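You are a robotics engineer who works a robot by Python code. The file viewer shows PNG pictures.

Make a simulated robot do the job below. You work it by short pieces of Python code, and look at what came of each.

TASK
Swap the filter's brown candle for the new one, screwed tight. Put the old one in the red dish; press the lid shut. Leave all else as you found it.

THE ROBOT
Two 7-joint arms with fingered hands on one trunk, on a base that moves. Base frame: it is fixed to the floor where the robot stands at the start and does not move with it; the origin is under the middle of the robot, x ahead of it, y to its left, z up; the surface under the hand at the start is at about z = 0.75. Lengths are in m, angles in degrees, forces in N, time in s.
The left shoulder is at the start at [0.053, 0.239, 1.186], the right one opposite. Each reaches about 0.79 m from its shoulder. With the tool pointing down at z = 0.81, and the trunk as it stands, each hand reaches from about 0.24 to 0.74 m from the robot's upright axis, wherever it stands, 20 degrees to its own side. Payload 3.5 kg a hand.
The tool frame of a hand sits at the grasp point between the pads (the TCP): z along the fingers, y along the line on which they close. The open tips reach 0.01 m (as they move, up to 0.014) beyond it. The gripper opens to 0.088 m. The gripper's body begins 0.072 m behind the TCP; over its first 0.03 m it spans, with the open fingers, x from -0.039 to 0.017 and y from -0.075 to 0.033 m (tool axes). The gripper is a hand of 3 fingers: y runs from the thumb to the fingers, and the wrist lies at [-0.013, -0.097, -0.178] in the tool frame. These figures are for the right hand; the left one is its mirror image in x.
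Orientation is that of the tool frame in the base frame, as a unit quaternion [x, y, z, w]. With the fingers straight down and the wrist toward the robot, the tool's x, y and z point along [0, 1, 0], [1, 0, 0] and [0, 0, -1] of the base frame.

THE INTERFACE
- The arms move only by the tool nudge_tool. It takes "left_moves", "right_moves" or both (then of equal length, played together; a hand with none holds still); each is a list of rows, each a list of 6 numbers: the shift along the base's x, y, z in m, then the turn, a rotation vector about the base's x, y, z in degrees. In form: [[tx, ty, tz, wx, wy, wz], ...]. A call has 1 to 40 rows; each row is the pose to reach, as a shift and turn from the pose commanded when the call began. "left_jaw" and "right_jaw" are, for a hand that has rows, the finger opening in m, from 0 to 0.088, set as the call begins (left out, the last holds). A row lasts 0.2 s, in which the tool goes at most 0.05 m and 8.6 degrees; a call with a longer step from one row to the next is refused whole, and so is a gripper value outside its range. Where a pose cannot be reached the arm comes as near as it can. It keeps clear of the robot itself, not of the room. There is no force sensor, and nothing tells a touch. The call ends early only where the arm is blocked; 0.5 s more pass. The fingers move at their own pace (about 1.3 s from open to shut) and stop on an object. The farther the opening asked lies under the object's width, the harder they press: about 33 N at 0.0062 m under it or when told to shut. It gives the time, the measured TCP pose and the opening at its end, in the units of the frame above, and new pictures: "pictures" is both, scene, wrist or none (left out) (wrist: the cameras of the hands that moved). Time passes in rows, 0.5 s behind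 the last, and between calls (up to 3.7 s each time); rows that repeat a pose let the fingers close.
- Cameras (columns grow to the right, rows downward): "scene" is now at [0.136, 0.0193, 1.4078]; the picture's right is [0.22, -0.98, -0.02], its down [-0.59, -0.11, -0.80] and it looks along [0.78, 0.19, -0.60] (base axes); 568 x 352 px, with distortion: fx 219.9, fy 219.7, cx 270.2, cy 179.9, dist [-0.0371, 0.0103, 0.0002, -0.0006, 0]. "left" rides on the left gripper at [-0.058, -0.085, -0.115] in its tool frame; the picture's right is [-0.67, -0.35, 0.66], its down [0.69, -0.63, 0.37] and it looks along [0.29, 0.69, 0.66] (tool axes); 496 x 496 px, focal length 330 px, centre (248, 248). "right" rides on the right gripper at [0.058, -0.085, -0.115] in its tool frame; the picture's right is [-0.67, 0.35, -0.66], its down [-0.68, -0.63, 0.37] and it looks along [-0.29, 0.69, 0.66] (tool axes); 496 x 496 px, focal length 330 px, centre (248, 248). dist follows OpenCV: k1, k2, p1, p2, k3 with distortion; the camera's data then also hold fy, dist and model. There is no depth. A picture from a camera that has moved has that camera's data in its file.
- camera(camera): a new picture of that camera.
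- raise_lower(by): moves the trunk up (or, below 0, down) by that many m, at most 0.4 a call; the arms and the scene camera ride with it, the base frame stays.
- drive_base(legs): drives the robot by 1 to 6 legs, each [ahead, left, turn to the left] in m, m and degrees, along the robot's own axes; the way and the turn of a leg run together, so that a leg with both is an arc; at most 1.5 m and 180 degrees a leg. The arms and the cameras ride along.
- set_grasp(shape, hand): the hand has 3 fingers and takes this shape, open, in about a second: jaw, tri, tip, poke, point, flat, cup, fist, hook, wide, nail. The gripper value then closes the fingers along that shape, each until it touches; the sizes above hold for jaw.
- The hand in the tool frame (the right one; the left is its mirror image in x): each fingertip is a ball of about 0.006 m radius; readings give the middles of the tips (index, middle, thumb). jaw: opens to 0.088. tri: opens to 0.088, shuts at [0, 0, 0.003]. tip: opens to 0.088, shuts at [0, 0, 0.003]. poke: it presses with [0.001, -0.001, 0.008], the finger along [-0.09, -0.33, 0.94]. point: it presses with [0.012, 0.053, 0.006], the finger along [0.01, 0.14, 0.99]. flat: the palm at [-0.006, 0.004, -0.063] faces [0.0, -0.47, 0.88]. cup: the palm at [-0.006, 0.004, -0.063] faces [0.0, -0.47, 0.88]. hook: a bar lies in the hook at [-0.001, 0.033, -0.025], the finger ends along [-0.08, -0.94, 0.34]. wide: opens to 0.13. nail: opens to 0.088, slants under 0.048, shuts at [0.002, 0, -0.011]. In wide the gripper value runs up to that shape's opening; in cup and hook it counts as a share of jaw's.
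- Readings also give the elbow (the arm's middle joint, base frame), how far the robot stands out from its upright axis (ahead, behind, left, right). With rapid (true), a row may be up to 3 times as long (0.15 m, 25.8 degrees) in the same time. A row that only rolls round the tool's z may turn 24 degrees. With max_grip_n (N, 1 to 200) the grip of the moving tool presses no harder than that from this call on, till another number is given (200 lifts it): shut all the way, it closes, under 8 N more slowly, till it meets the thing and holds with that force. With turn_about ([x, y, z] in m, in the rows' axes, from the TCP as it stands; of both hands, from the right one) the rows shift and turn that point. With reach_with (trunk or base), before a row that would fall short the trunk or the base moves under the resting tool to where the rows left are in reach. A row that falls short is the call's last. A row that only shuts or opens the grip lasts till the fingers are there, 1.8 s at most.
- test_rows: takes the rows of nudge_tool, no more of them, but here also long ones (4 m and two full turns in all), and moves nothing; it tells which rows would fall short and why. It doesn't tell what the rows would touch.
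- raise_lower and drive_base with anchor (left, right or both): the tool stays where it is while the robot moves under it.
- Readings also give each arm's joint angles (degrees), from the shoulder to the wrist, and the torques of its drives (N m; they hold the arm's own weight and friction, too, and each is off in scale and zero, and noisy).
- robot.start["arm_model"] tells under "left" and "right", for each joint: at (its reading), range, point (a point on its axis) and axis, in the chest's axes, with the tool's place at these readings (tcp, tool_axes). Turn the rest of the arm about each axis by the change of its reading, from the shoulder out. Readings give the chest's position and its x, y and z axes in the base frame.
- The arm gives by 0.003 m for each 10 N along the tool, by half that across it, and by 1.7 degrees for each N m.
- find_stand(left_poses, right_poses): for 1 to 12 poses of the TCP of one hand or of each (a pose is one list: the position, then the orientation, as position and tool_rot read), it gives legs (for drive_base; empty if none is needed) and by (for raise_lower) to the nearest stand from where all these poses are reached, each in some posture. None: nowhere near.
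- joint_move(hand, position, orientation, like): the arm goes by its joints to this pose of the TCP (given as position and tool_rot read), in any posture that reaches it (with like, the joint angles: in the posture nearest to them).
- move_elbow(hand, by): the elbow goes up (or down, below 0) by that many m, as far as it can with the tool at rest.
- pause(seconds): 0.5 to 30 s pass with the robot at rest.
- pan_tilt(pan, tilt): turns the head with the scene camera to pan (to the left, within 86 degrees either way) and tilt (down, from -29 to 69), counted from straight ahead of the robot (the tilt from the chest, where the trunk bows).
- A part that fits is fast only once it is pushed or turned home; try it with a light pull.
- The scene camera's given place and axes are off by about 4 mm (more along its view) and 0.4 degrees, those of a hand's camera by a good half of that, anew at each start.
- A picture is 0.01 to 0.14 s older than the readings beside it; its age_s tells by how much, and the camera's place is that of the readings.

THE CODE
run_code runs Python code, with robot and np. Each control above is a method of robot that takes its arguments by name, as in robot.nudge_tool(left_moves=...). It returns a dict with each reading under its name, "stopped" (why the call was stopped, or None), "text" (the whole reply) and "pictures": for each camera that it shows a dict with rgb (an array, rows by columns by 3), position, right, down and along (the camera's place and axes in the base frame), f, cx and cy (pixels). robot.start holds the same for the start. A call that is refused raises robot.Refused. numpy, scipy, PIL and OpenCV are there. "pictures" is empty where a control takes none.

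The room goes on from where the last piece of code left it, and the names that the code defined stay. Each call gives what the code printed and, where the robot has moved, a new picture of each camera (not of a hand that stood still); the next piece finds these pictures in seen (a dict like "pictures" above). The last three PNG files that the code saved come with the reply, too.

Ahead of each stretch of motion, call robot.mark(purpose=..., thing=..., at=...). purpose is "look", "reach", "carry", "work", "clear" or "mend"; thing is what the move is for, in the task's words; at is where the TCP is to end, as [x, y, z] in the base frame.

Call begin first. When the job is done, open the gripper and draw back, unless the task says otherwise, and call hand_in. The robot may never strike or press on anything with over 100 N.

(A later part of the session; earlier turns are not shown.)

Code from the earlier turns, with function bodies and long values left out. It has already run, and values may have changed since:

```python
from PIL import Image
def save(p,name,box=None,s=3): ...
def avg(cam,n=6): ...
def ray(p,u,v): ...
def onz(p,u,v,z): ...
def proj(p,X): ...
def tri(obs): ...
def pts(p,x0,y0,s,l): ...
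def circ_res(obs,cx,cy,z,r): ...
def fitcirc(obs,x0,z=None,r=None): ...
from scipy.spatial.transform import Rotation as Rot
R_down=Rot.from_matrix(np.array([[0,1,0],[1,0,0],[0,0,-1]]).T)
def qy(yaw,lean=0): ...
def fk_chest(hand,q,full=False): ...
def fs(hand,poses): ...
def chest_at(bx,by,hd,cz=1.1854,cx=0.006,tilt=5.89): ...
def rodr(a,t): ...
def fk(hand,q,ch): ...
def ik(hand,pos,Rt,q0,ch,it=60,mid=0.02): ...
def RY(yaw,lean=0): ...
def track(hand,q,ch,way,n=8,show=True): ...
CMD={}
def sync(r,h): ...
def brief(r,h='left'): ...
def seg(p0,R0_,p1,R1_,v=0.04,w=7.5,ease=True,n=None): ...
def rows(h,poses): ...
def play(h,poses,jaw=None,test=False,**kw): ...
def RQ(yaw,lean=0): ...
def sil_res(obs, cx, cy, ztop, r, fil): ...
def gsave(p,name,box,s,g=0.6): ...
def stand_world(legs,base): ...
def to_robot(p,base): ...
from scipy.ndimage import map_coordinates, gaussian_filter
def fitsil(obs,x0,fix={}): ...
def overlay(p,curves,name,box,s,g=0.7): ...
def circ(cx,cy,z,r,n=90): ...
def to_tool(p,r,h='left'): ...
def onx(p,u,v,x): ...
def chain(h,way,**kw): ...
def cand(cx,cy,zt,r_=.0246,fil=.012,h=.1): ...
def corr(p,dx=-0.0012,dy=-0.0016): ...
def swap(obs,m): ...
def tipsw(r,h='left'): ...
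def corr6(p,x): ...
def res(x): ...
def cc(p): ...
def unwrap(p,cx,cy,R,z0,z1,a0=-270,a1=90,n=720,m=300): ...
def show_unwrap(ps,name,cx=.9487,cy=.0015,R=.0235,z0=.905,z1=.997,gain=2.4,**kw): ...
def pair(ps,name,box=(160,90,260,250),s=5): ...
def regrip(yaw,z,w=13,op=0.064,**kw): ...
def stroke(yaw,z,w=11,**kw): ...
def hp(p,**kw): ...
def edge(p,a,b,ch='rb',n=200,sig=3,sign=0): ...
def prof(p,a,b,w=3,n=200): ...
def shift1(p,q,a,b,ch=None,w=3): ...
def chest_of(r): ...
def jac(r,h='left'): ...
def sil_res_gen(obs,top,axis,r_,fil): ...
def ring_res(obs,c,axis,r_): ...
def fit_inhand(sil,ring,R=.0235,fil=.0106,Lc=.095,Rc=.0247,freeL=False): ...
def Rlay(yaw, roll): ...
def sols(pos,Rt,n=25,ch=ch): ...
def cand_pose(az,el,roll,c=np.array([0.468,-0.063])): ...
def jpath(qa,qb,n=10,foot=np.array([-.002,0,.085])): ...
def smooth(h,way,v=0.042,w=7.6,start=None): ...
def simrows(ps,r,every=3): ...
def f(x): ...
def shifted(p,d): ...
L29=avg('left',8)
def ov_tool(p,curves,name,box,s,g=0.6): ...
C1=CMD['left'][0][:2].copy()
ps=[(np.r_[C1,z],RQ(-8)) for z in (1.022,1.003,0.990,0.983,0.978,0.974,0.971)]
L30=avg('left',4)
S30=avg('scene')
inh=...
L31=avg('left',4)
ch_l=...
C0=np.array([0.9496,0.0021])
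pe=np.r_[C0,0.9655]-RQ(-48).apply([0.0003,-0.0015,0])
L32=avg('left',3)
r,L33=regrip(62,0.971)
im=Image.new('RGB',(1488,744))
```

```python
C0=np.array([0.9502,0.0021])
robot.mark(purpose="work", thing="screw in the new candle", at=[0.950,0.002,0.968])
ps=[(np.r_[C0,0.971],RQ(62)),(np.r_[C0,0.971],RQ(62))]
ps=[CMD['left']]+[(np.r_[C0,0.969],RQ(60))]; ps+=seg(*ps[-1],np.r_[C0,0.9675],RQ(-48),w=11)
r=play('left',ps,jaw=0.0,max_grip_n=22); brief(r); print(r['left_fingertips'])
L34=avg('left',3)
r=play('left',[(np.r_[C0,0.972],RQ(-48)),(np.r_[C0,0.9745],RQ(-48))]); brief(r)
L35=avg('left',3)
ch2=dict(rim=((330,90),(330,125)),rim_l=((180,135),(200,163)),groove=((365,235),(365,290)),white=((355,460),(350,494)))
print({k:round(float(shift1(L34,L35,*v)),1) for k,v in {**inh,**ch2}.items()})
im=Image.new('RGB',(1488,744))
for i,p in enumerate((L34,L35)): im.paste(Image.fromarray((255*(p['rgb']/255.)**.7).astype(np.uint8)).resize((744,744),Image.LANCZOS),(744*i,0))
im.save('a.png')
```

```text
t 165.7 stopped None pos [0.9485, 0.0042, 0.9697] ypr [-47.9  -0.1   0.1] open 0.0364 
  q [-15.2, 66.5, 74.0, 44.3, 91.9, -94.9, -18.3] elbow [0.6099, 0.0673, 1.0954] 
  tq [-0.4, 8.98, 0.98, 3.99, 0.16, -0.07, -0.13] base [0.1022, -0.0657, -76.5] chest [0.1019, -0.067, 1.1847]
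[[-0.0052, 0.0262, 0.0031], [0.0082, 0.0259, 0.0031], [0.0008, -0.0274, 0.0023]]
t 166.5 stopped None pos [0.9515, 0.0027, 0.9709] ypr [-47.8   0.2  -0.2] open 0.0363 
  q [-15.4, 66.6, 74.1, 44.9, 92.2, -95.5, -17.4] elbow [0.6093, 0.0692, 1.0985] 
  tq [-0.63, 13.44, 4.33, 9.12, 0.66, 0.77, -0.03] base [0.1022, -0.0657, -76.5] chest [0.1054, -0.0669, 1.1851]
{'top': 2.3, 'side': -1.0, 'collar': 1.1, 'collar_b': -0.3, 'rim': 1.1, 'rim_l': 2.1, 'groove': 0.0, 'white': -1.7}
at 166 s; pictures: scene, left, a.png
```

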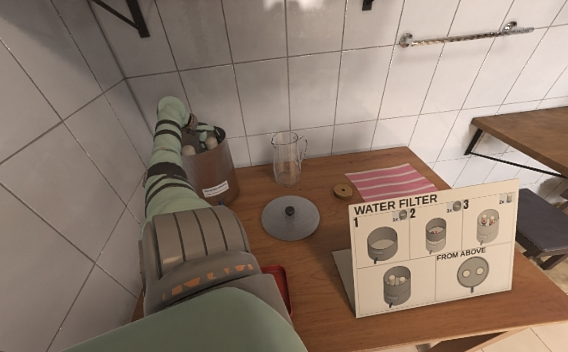

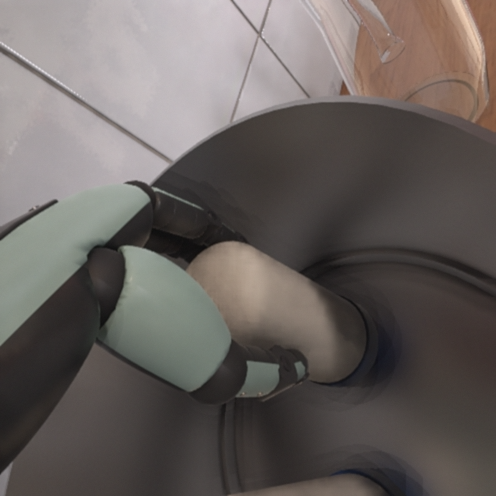

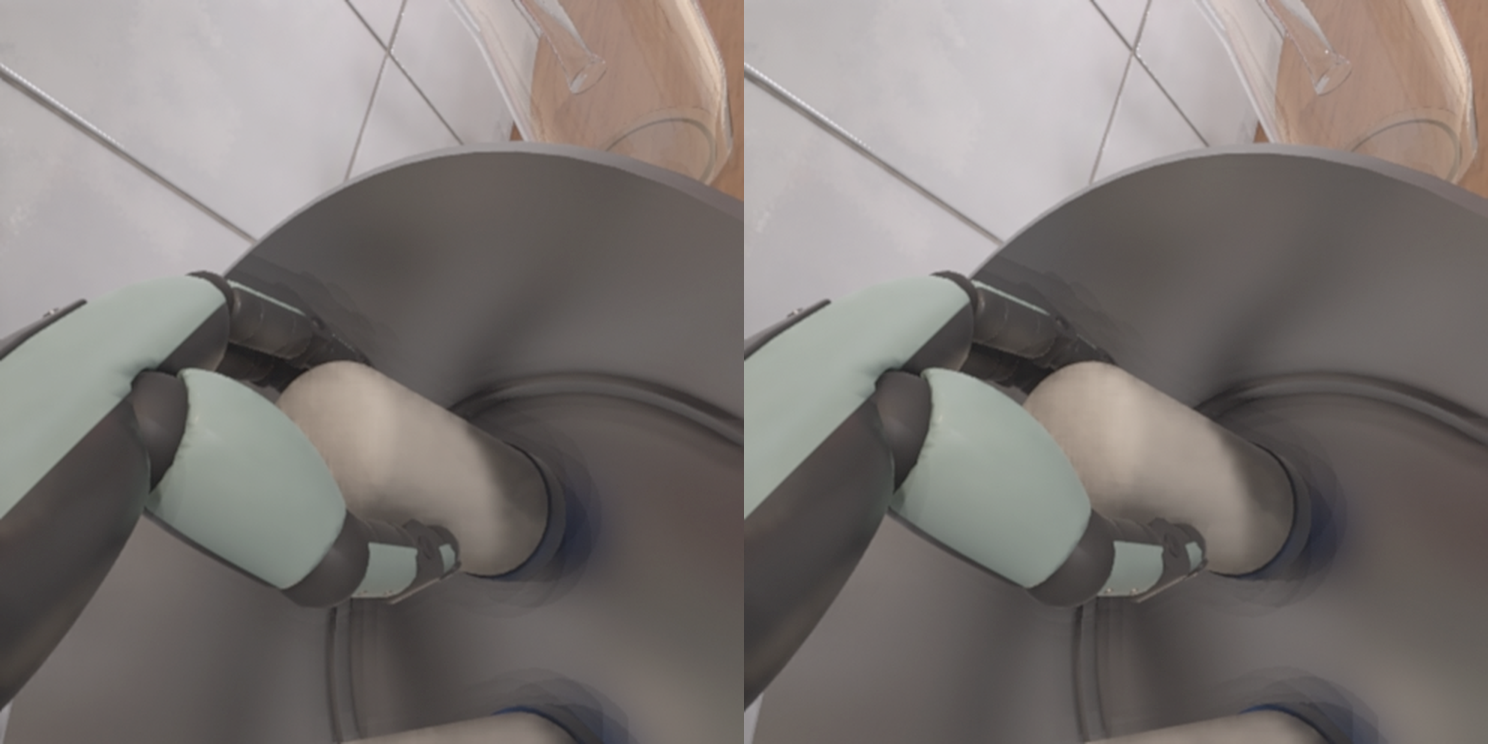

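```python
TURN=150; LT=[]
def twist(r):
    t=np.array(r['left_fingertips']); f=t[:2].mean(0)-t[2]; return round(float(np.degrees(np.arctan2(f[0],f[1]))),1)
def report(r,p,ref):
    s={k:round(float(shift1(ref,p,*v)),1) for k,v in {'top':inh['top'],**ch2}.items()}
    print(TURN,'twist',twist(r),'tq',r['left_joint torques'],'yaw',round((Rot.from_quat(r['left_tool_rot'])*R_down.inv()).as_euler('ZYX',degrees=True)[0],1),s); return s
def back(yaw=66,z=0.9715):
    return play('left',[CMD['left']]+seg(*CMD['left'],np.r_[C0,z],RQ(yaw),w=13),jaw=0.062)
robot.mark(purpose="work", thing="screw in the new candle", at=[0.950,0.002,0.970])
for i in range(6):
    back()
    r=stroke(-48,0.970,max_grip_n=22); TURN+=114
    p=avg('left',3); LT.append(p); s=report(r,p,L34)
    if r['stopped'] or abs(s['white'])>8 or twist(r)<-5: break
gsave(LT[-1],'a.png',None,2,0.7)
```

```text
264 twist 0.9 tq [-0.84, 10.02, 2.18, 5.16, 0.21, -0.35, -0.11] yaw -48.1 {'top': 2.0, 'rim': -6.2, 'rim_l': -0.2, 'groove': -1.7, 'white': -3.5}
378 twist 1.3 tq [-2.13, 9.82, 2.57, 3.58, -0.54, -0.44, -0.22] yaw -48.1 {'top': 5.2, 'rim': -0.9, 'rim_l': 2.6, 'groove': 1.4, 'white': 1.2}
492 twist 3.4 tq [-1.54, 10.46, 3.22, 4.96, -0.3, 0.13, -0.22] yaw -48.1 {'top': 5.9, 'rim': -1.2, 'rim_l': 2.1, 'groove': 0.8, 'white': 0.2}
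606 twist 1.7 tq [-1.23, 9.69, 2.2, 4.35, -0.16, -0.07, -0.16] yaw -48.2 {'top': 6.8, 'rim': -0.7, 'rim_l': 2.2, 'groove': 0.6, 'white': -0.3}
720 twist 2.1 tq [-1.76, 9.14, 2.23, 3.34, -0.27, -0.53, -0.17] yaw -48.2 {'top': 8.9, 'rim': 1.2, 'rim_l': 3.5, 'groove': 1.4, 'white': 0.3}
834 twist 4.6 tq [-1.61, 10.26, 3.08, 3.88, -0.27, 0.11, -0.18] yaw -48.1 {'top': 8.4, 'rim': -1.1, 'rim_l': 1.6, 'groove': 0.6, 'white': 0.2}
at 215 s; pictures: scene, a.png
```

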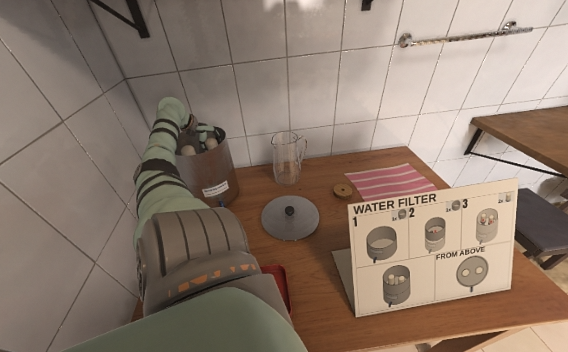

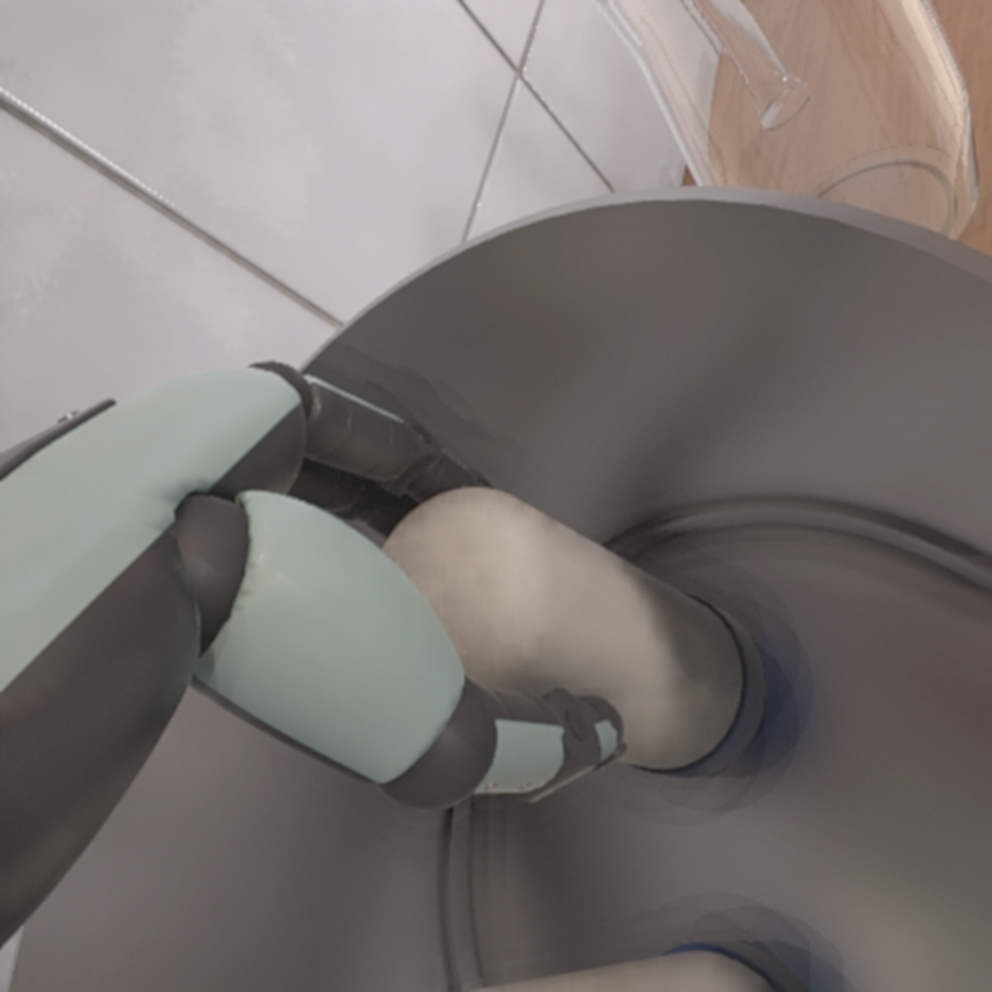

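```python
robot.mark(purpose="work", thing="screw in the new candle", at=[0.950,0.002,0.970])
for i in range(2):
    back(z=0.971)
    r=stroke(-48,0.9695,max_grip_n=26); TURN+=114
    p=avg('left',3); LT.append(p); s=report(r,p,L34)
    if r['stopped'] or abs(s['white'])>8 or twist(r)<-4: break
brief(r); print(r['left_fingertips'])
gsave(LT[-1],'a.png',None,2,0.7); S31=avg('scene'); pair([S30,S31],'b.png',s=6)
```

```text
948 twist 2.7 tq [-1.6, 9.86, 2.55, 3.48, -0.26, -0.15, -0.18] yaw -48.2 {'top': 8.7, 'rim': -2.1, 'rim_l': 0.9, 'groove': 0.3, 'white': 0.0}
1062 twist 1.6 tq [-1.22, 9.54, 2.66, 3.59, -0.08, 0.01, -0.16] yaw -48.1 {'top': 10.7, 'rim': 0.2, 'rim_l': 2.8, 'groove': 1.4, 'white': 0.3}
t 231.5 stopped None pos [0.9494, 0.0024, 0.9702] ypr [-48.1  -0.5  -0.3] open 0.0348 
  q [-23.1, 69.0, 65.5, 43.2, 103.5, -87.5, -19.7] elbow [0.6073, 0.0844, 1.1163] 
  tq [-1.22, 9.54, 2.66, 3.59, -0.08, 0.01, -0.16] base [0.1022, -0.0657, -76.5] chest [0.1012, -0.0675, 1.1846]
[[-0.005, 0.0257, 0.0031], [0.0081, 0.0249, 0.0041], [0.0001, -0.0273, 0.0024]]
at 231 s; pictures: scene, a.png, b.png
```

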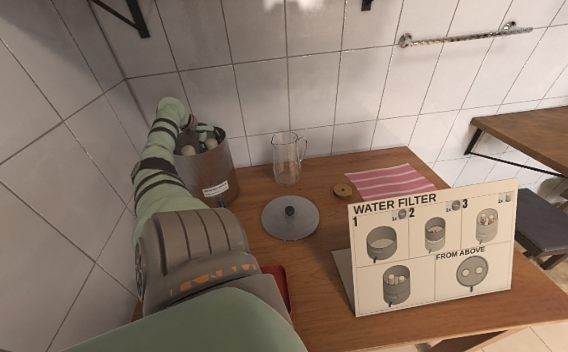

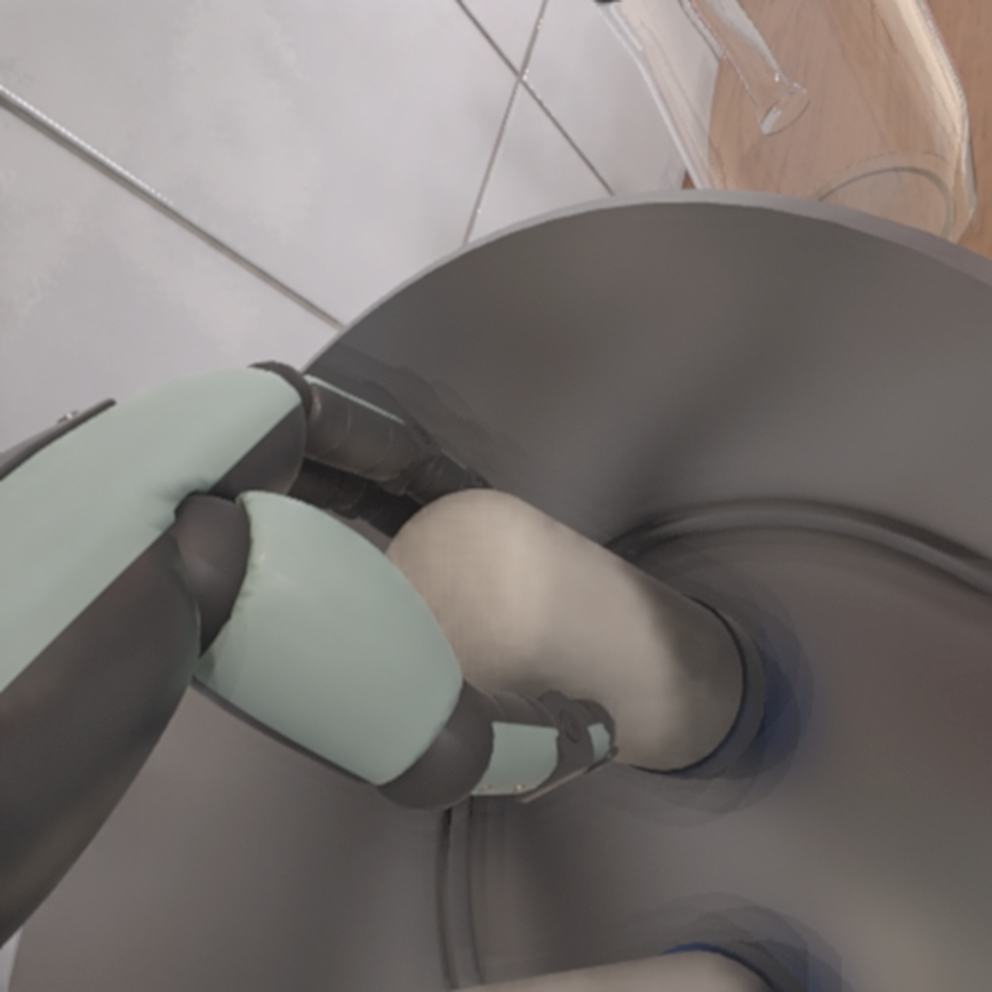

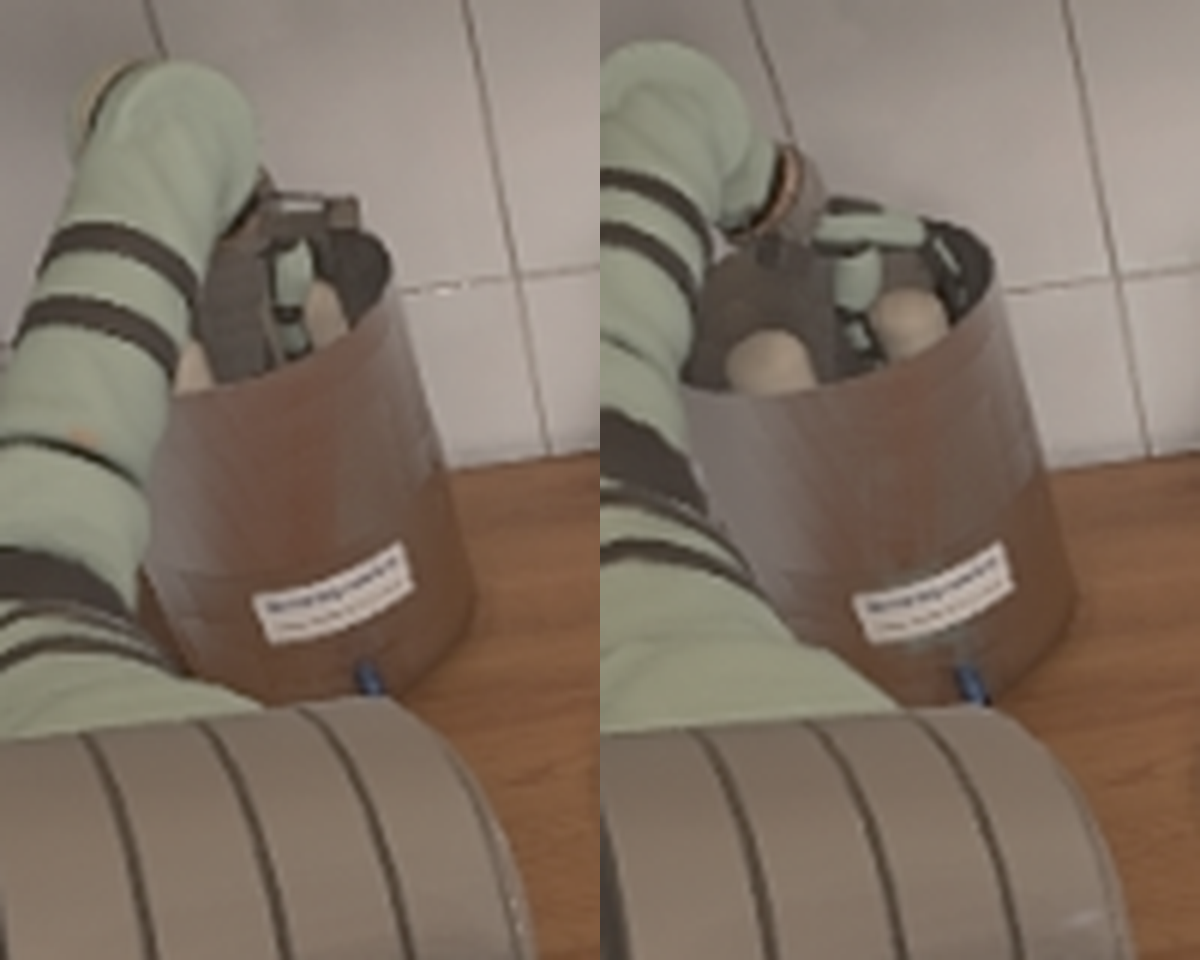

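```python
robot.mark(purpose="work", thing="screw the new candle tight", at=[0.950,0.002,0.969])
back(yaw=60,z=0.971)
SS=[];LL=[]
def step(yaw,first=False,z=0.9692):
    ps=([CMD['left']] if first else [])+seg(*CMD['left'],np.r_[C0,z],RQ(yaw),w=8)
    r=play('left',ps,jaw=0.0 if first else None,max_grip_n=200)
    SS.append(avg('scene',4)); LL.append(avg('left',3))
    print(yaw,'twist',twist(r),'tq',r['left_joint torques'],'yaw',round((Rot.from_quat(r['left_tool_rot'])*R_down.inv()).as_euler('ZYX',degrees=True)[0],1),r['left_position'],r['left_opening'],r['left_fingertips'])
    return r
r=step(25,True)
if twist(r)>-3: r=step(0)
pair([S31]+SS,'b.png',s=5); gsave(LL[-1],'a.png',None,2,0.7)
```

```text
25 twist 8.7 tq [-0.84, 7.61, 4.72, 2.61, -0.09, 0.01, -0.22] yaw 25.2 [0.949, 0.0034, 0.9701] 0.0322 [[-0.0044, 0.0264, 0.0025], [0.011, 0.0246, 0.0027], [-0.0045, -0.0254, 0.0029]]
0 twist 9.6 tq [-1.4, 8.47, 5.42, 1.57, -0.72, 0.2, -0.59] yaw 1.0 [0.948, 0.0027, 0.9714] 0.0308 [[-0.0088, 0.0239, 0.0034], [0.0118, 0.0228, 0.0028], [-0.0069, -0.0264, 0.0025]]
at 239 s; pictures: scene, left, b.png, a.png
```

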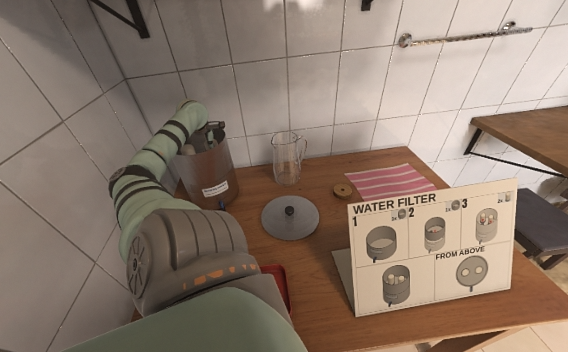

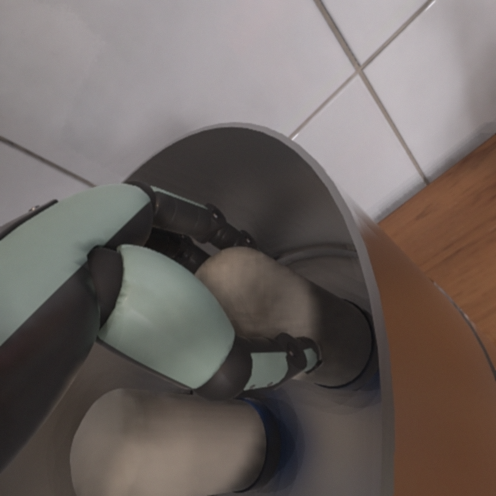

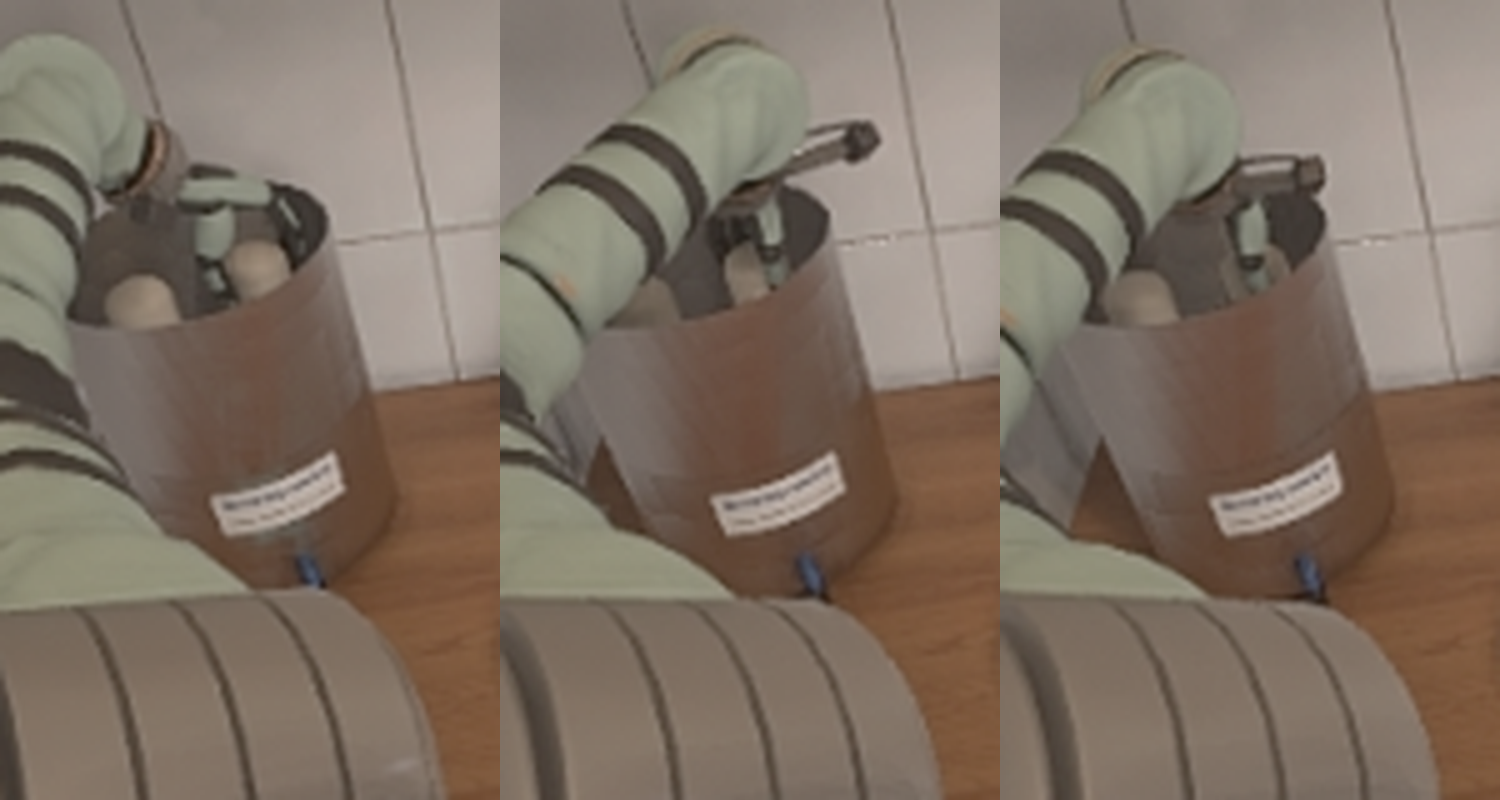

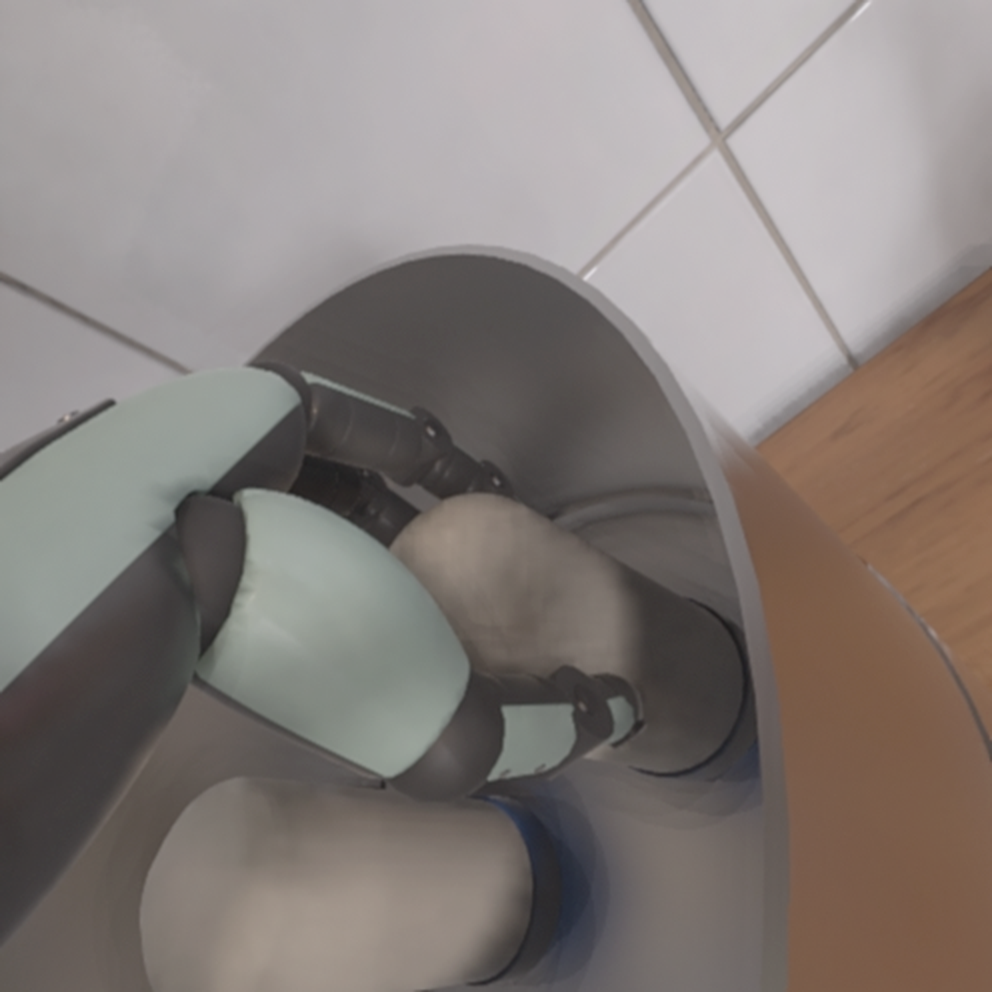

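```python
r=step(-15); brief(r)
pair(SS,'b.png',s=5); gsave(LL[-1],'a.png',None,2,0.7)
```

```text
-15 twist 6.1 tq [-4.38, 5.65, 5.05, -2.98, -1.84, -0.76, -0.6] yaw -14.1 [0.9468, -0.0013, 0.9732] 0.0294 [[-0.0054, 0.0178, 0.0016], [0.0089, 0.0242, 0.0026], [-0.0032, -0.025, 0.0021]]
t 240.1 stopped None pos [0.9468, -0.0013, 0.9732] ypr [-14.1  -0.3  -0.2] open 0.0294 
  q [-34.1, 64.3, 59.5, 66.3, 82.5, -74.6, 30.0] elbow [0.5841, 0.1237, 1.1109] 
  tq [-4.38, 5.65, 5.05, -2.98, -1.84, -0.76, -0.6] base [0.1021, -0.0659, -76.5] chest [0.0991, -0.0714, 1.1854]
at 240 s; pictures: scene, left, b.png, a.png
```

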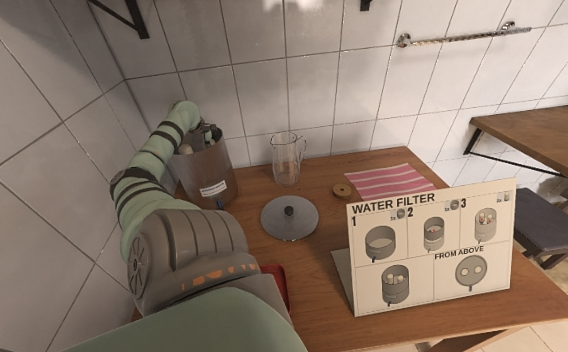

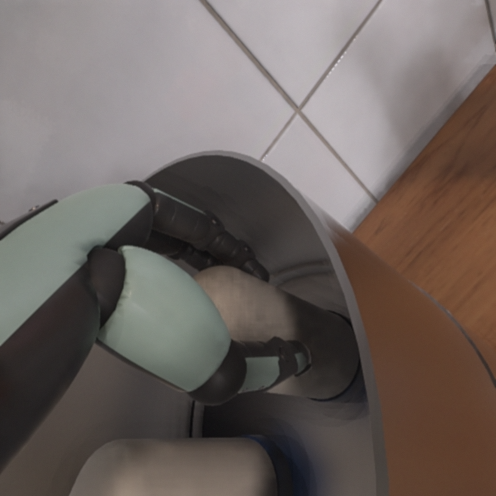

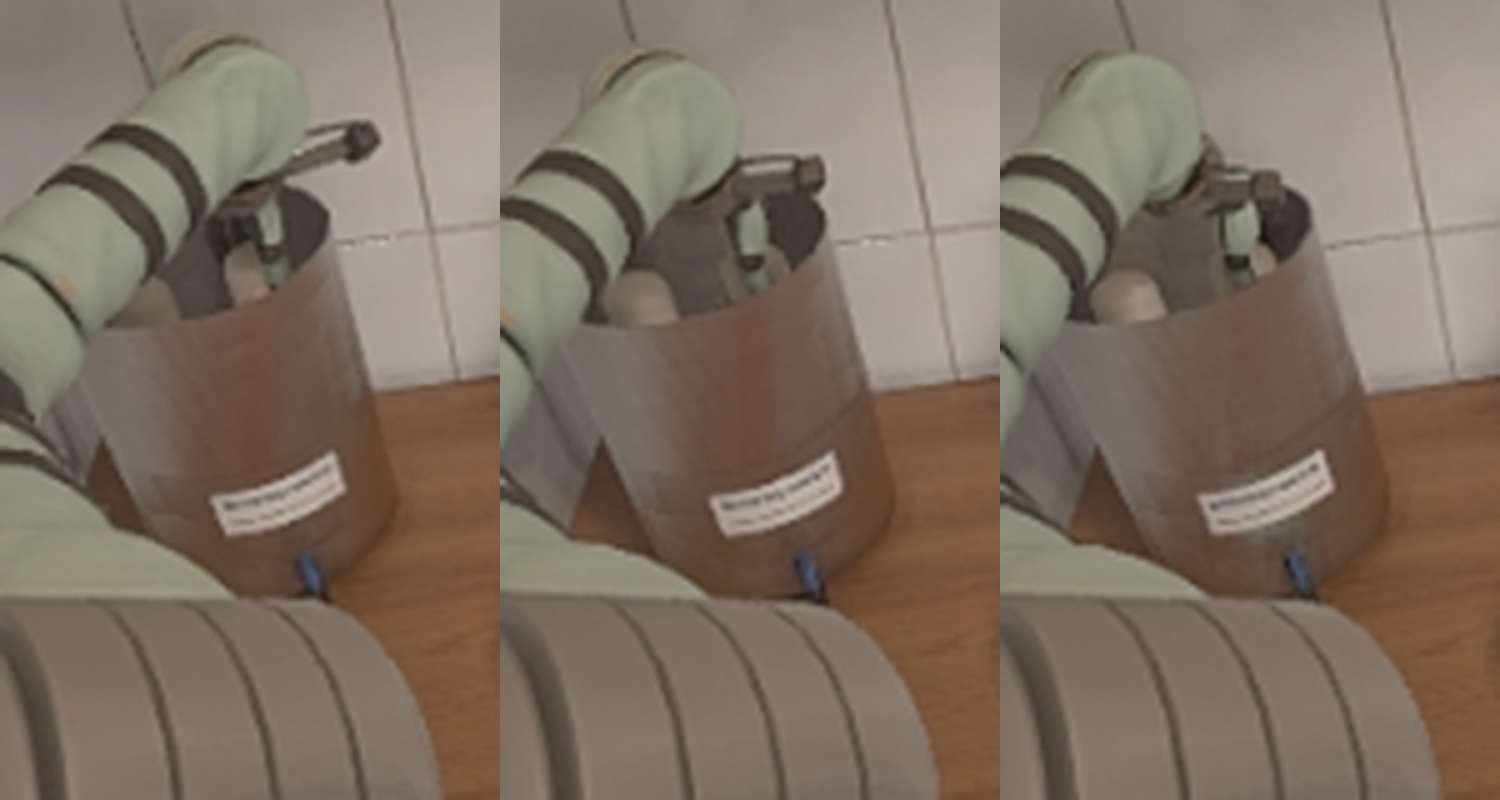

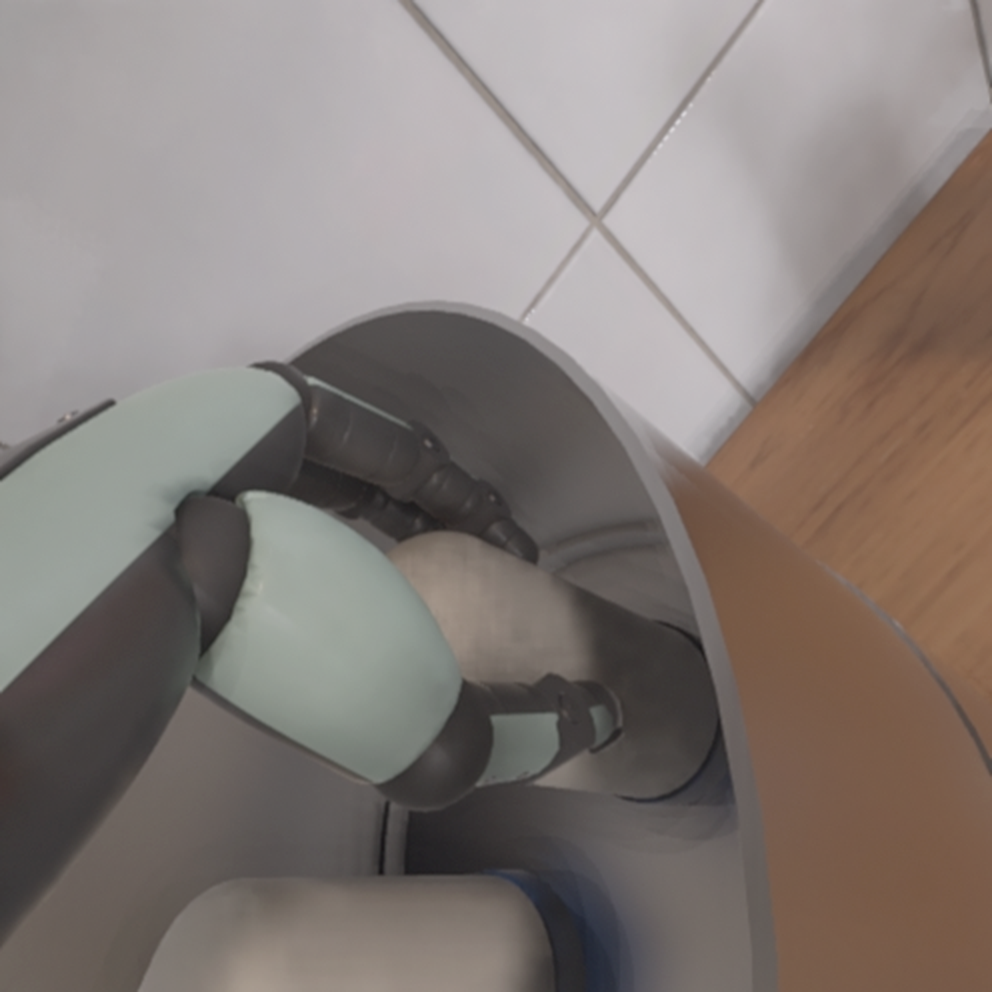

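```python
robot.mark(purpose="clear", thing="the new candle", at=[0.950,0.004,0.972])
r=play('left',[CMD['left'],(np.r_[C0+[0,0.002],0.971],RQ(-13))],jaw=0.068); brief(r); r36=r
L36=avg('left'); S36=avg('scene')
pair([S31,SS[-1],S36],'b.png',s=5)
overlay(cc(L36),[(circ(.9386,.0437,1.0253,.1028,200),'red'),(cand(.950,.0021,1.004,.0239,.0106,.09),'lime')],'a.png',(0,0,496,496),2.5)
```

```text
t 242.0 stopped None pos [0.9493, 0.0053, 0.9716] ypr [-12.9  -0.1  -0.1] open 0.0688 
  q [-34.4, 64.3, 59.5, 66.2, 81.9, -74.8, 31.2] elbow [0.5855, 0.1219, 1.111] 
  tq [-1.43, 8.64, 5.19, 2.65, -0.13, 0.02, -0.1] base [0.1021, -0.0657, -76.5] chest [0.1032, -0.0672, 1.1849]
at 242 s; pictures: scene, left, b.png, a.png
```

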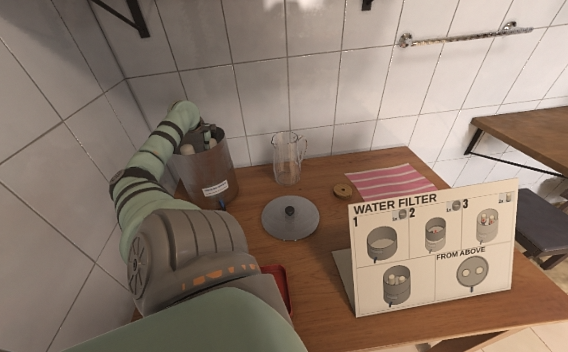

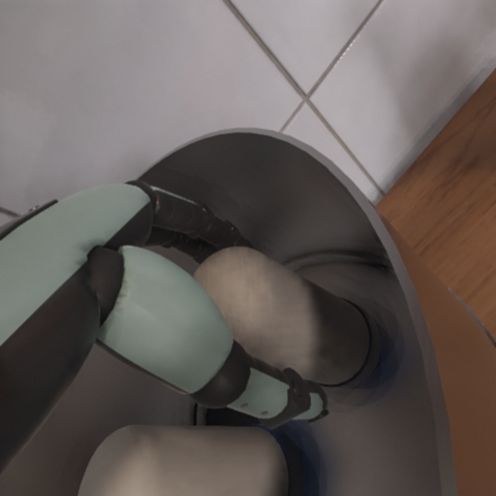

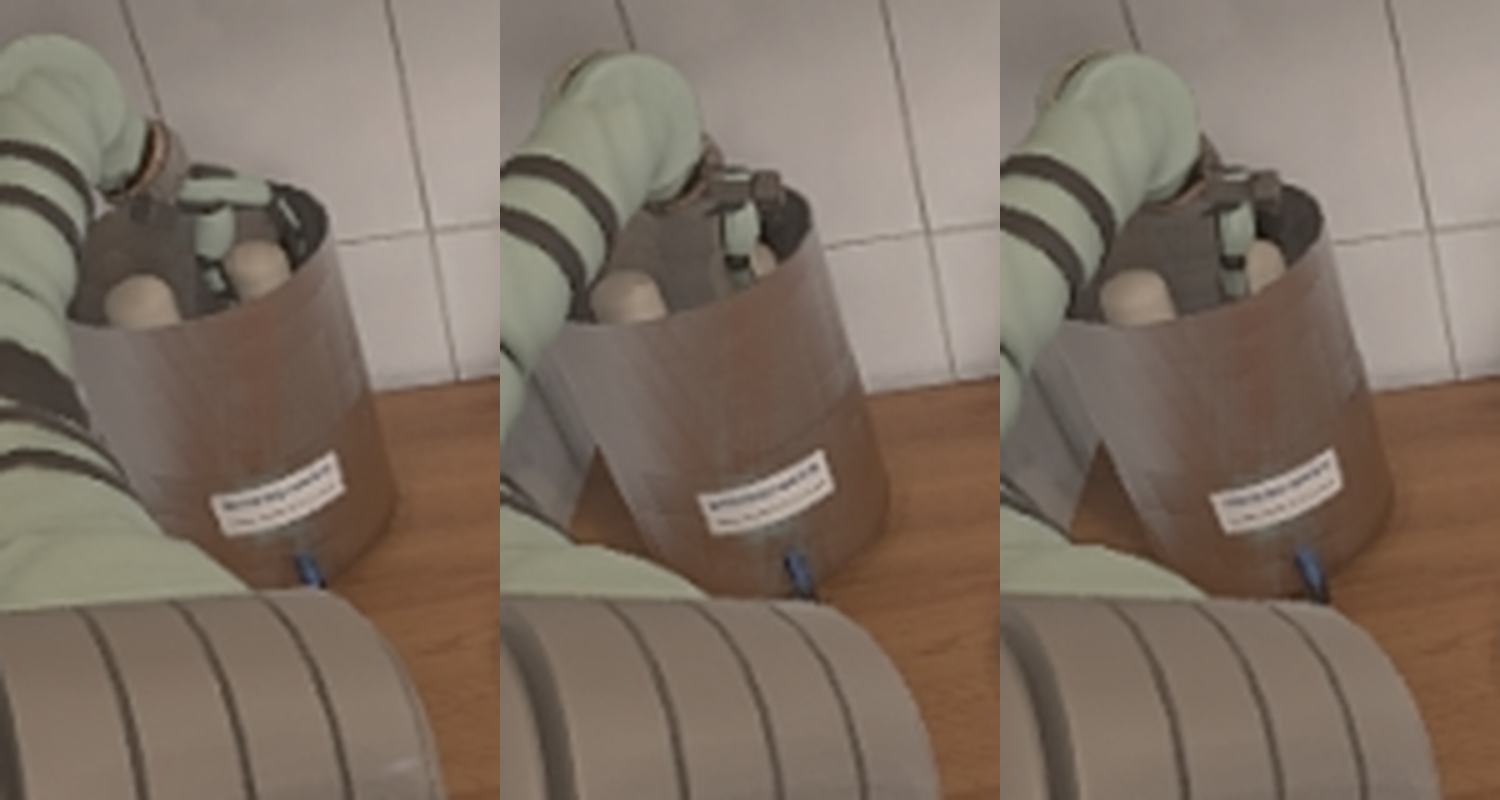

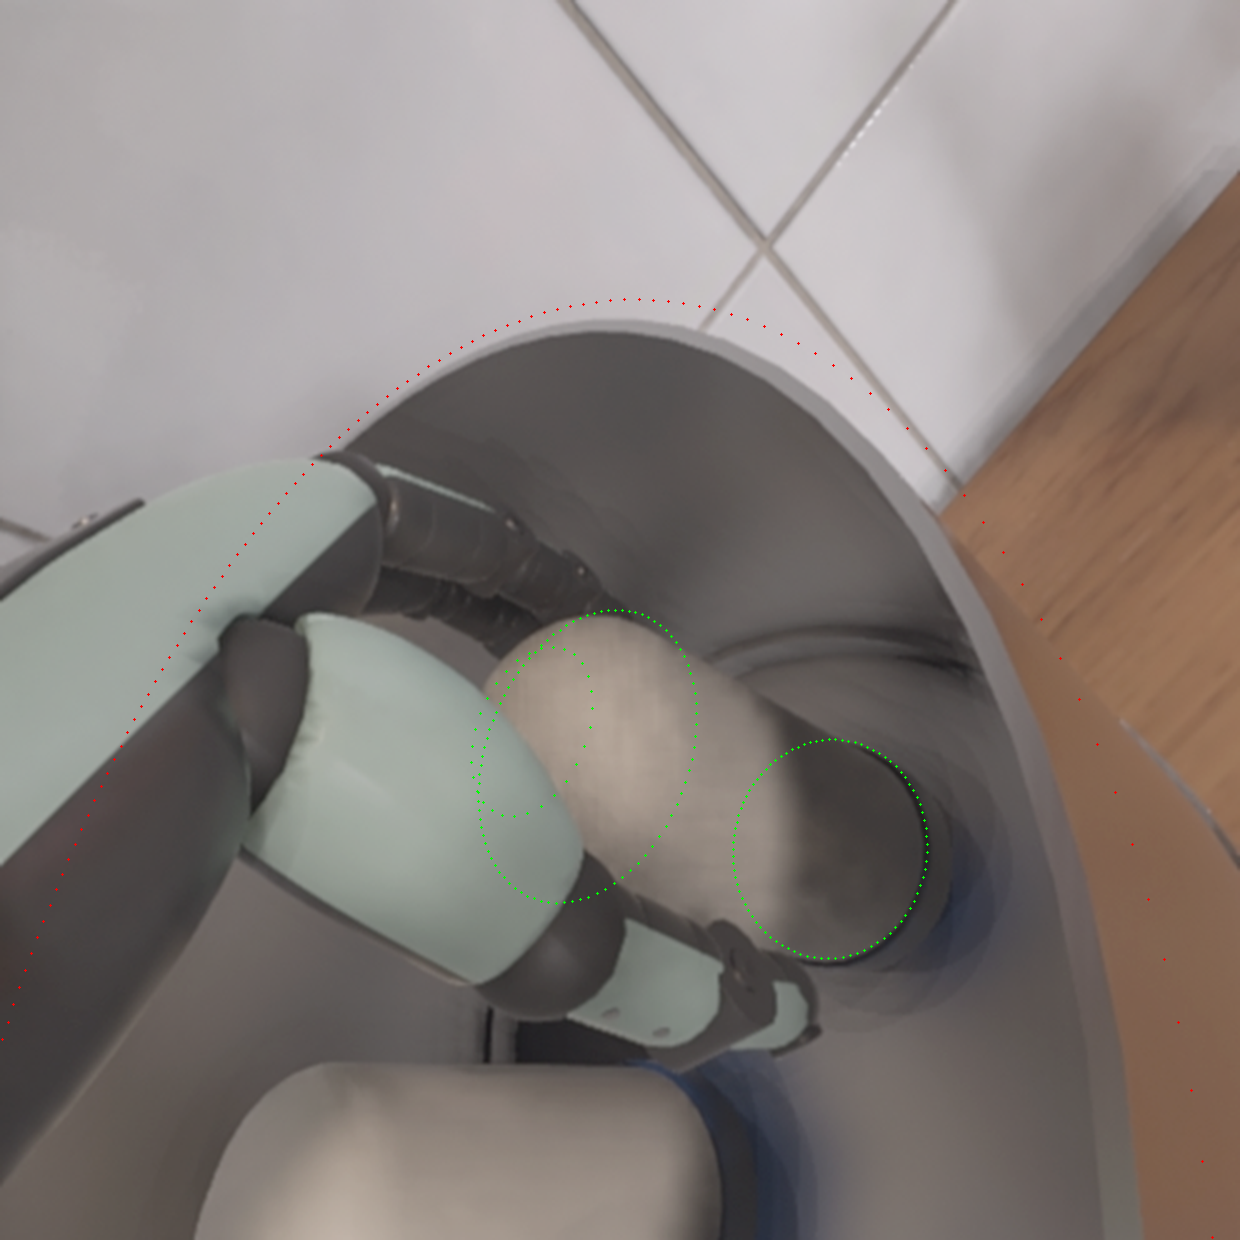

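```python
C0=np.array([0.9503,0.0035])
robot.mark(purpose="work", thing="screw the new candle tight", at=[0.950,0.0035,0.969])
r=play('left',[CMD['left'],(np.r_[C0,0.969],RQ(-18)),(np.r_[C0,0.968],RQ(-23)),(np.r_[C0,0.968],RQ(-26))],jaw=0.0); brief(r); print(r['left_fingertips'])
L37=avg('left'); S37=avg('scene')
pair([S36,S37],'b.png',s=5)
overlay(cc(L37),[(circ(.9386,.0437,1.0253,.1028,200),'red'),(cand(.950,.0021,1.004,.0239,.0106,.09),'lime')],'a.png',(0,0,496,496),2)
```

```text
t 244.5 stopped None pos [0.9502, 0.0053, 0.97] ypr [-25.5   0.2  -0. ] open 0.0335 
  q [-31.7, 64.7, 61.6, 60.1, 90.2, -75.9, 11.6] elbow [0.59, 0.1127, 1.1087] 
  tq [-1.53, 7.62, 2.54, 3.54, 0.15, -0.16, -0.23] base [0.1022, -0.0657, -76.5] chest [0.1024, -0.0681, 1.1837]
[[-0.0032, 0.0261, 0.0033], [0.0114, 0.0242, 0.0034], [-0.0061, -0.026, 0.0019]]
at 245 s; pictures: scene, left, b.png, a.png
```

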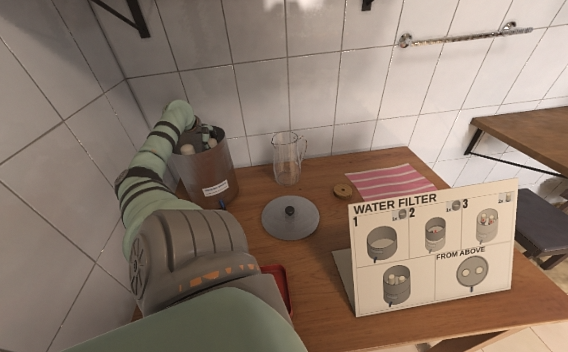

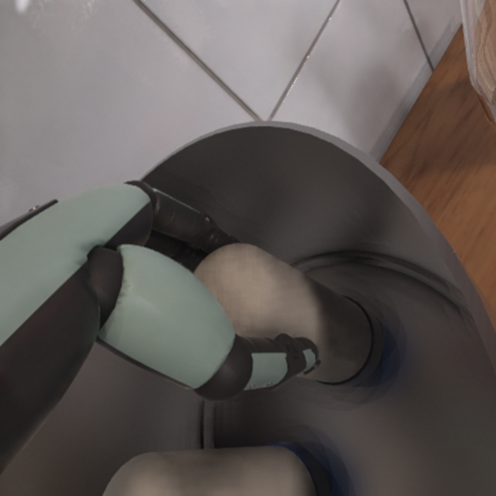

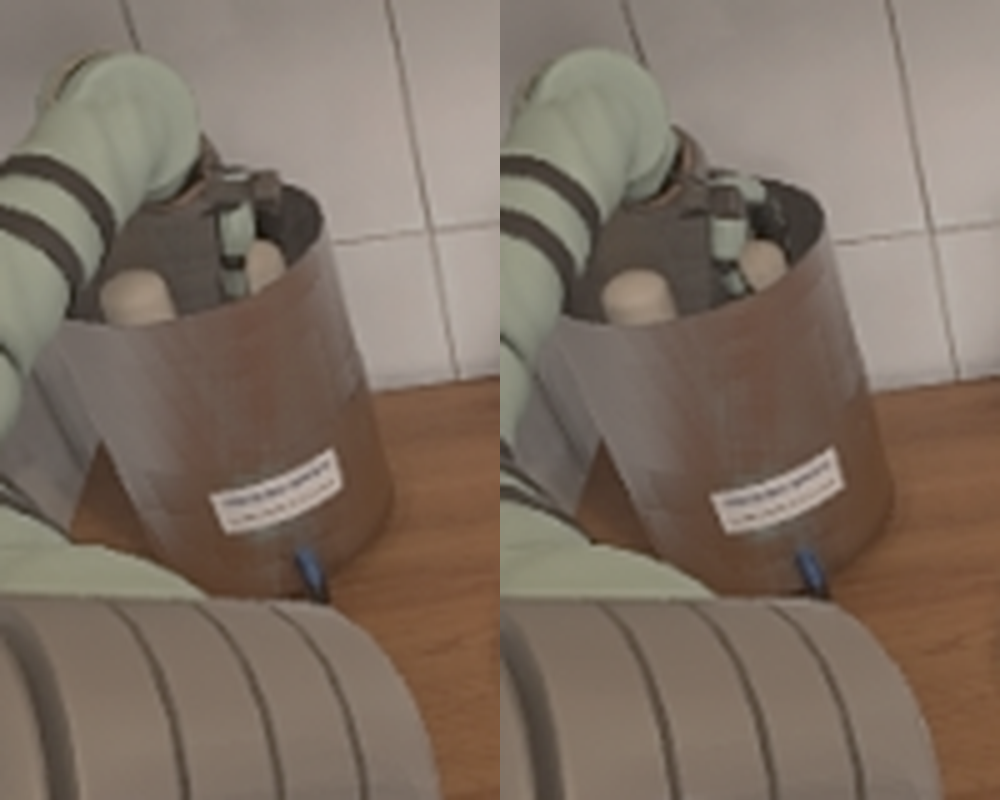

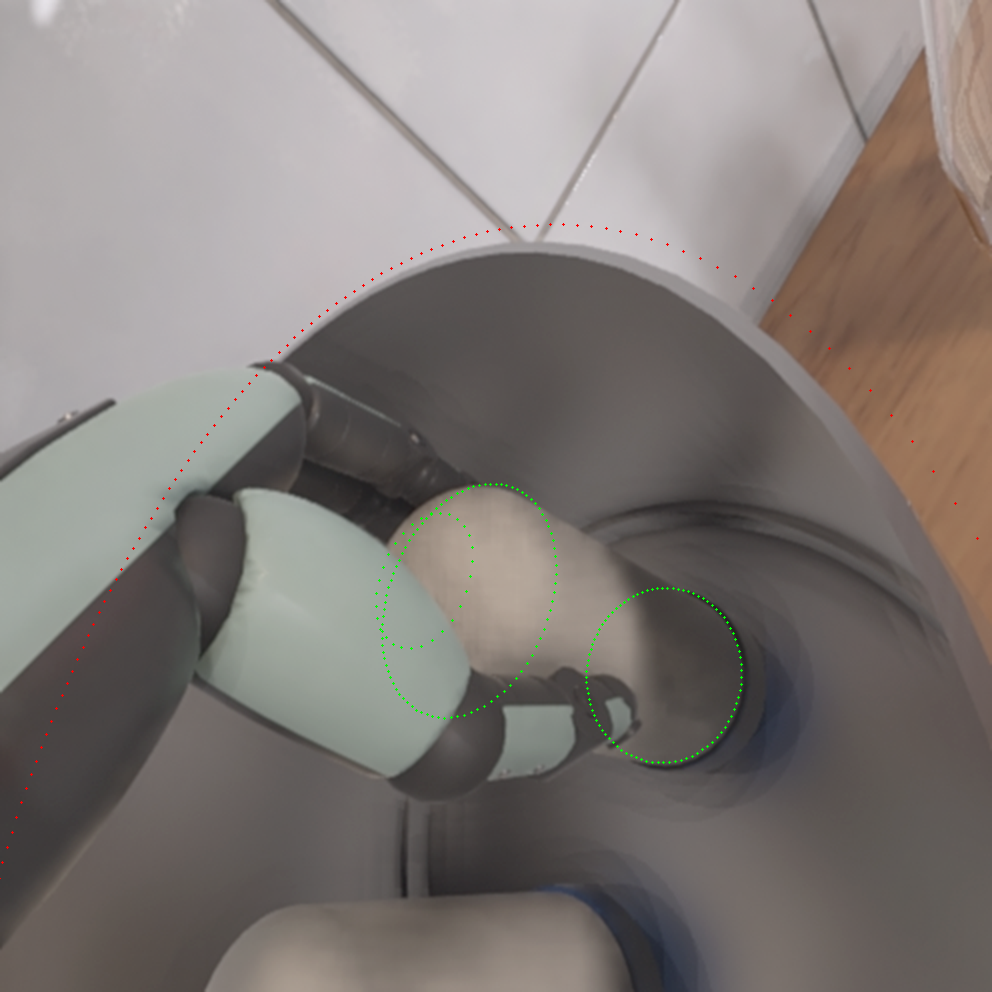

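```python
def hp2(p,cx,cy):
    im=unwrap(cc(p),cx,cy,.0239,.95,1.0,a0=-230,a1=-50,n=360,m=130)
    g=np.log(im.mean(2)+5); ok=(im[...,0]>im[...,2]*1.08)&(im[...,0]>40)
    from scipy.ndimage import binary_erosion
    ok=binary_erosion(ok,iterations=4)
    lo=gaussian_filter(g*ok,7)/(gaussian_filter(ok*1.,7)+1e-6)
    return gaussian_filter((g-lo)*ok,1.6)
L37=avg('left',12)
Hs=[hp2(LL[0],.9495,.003),hp2(LL[1],.9495,.005),hp2(L36,.950,.0035),hp2(L37,.950,.0035)]
Image.fromarray(np.clip(128+np.vstack(Hs)*6000,0,255).astype(np.uint8)).resize((1080,1300)).save('a.png')
```

```text
at 245 s; pictures: a.png
```

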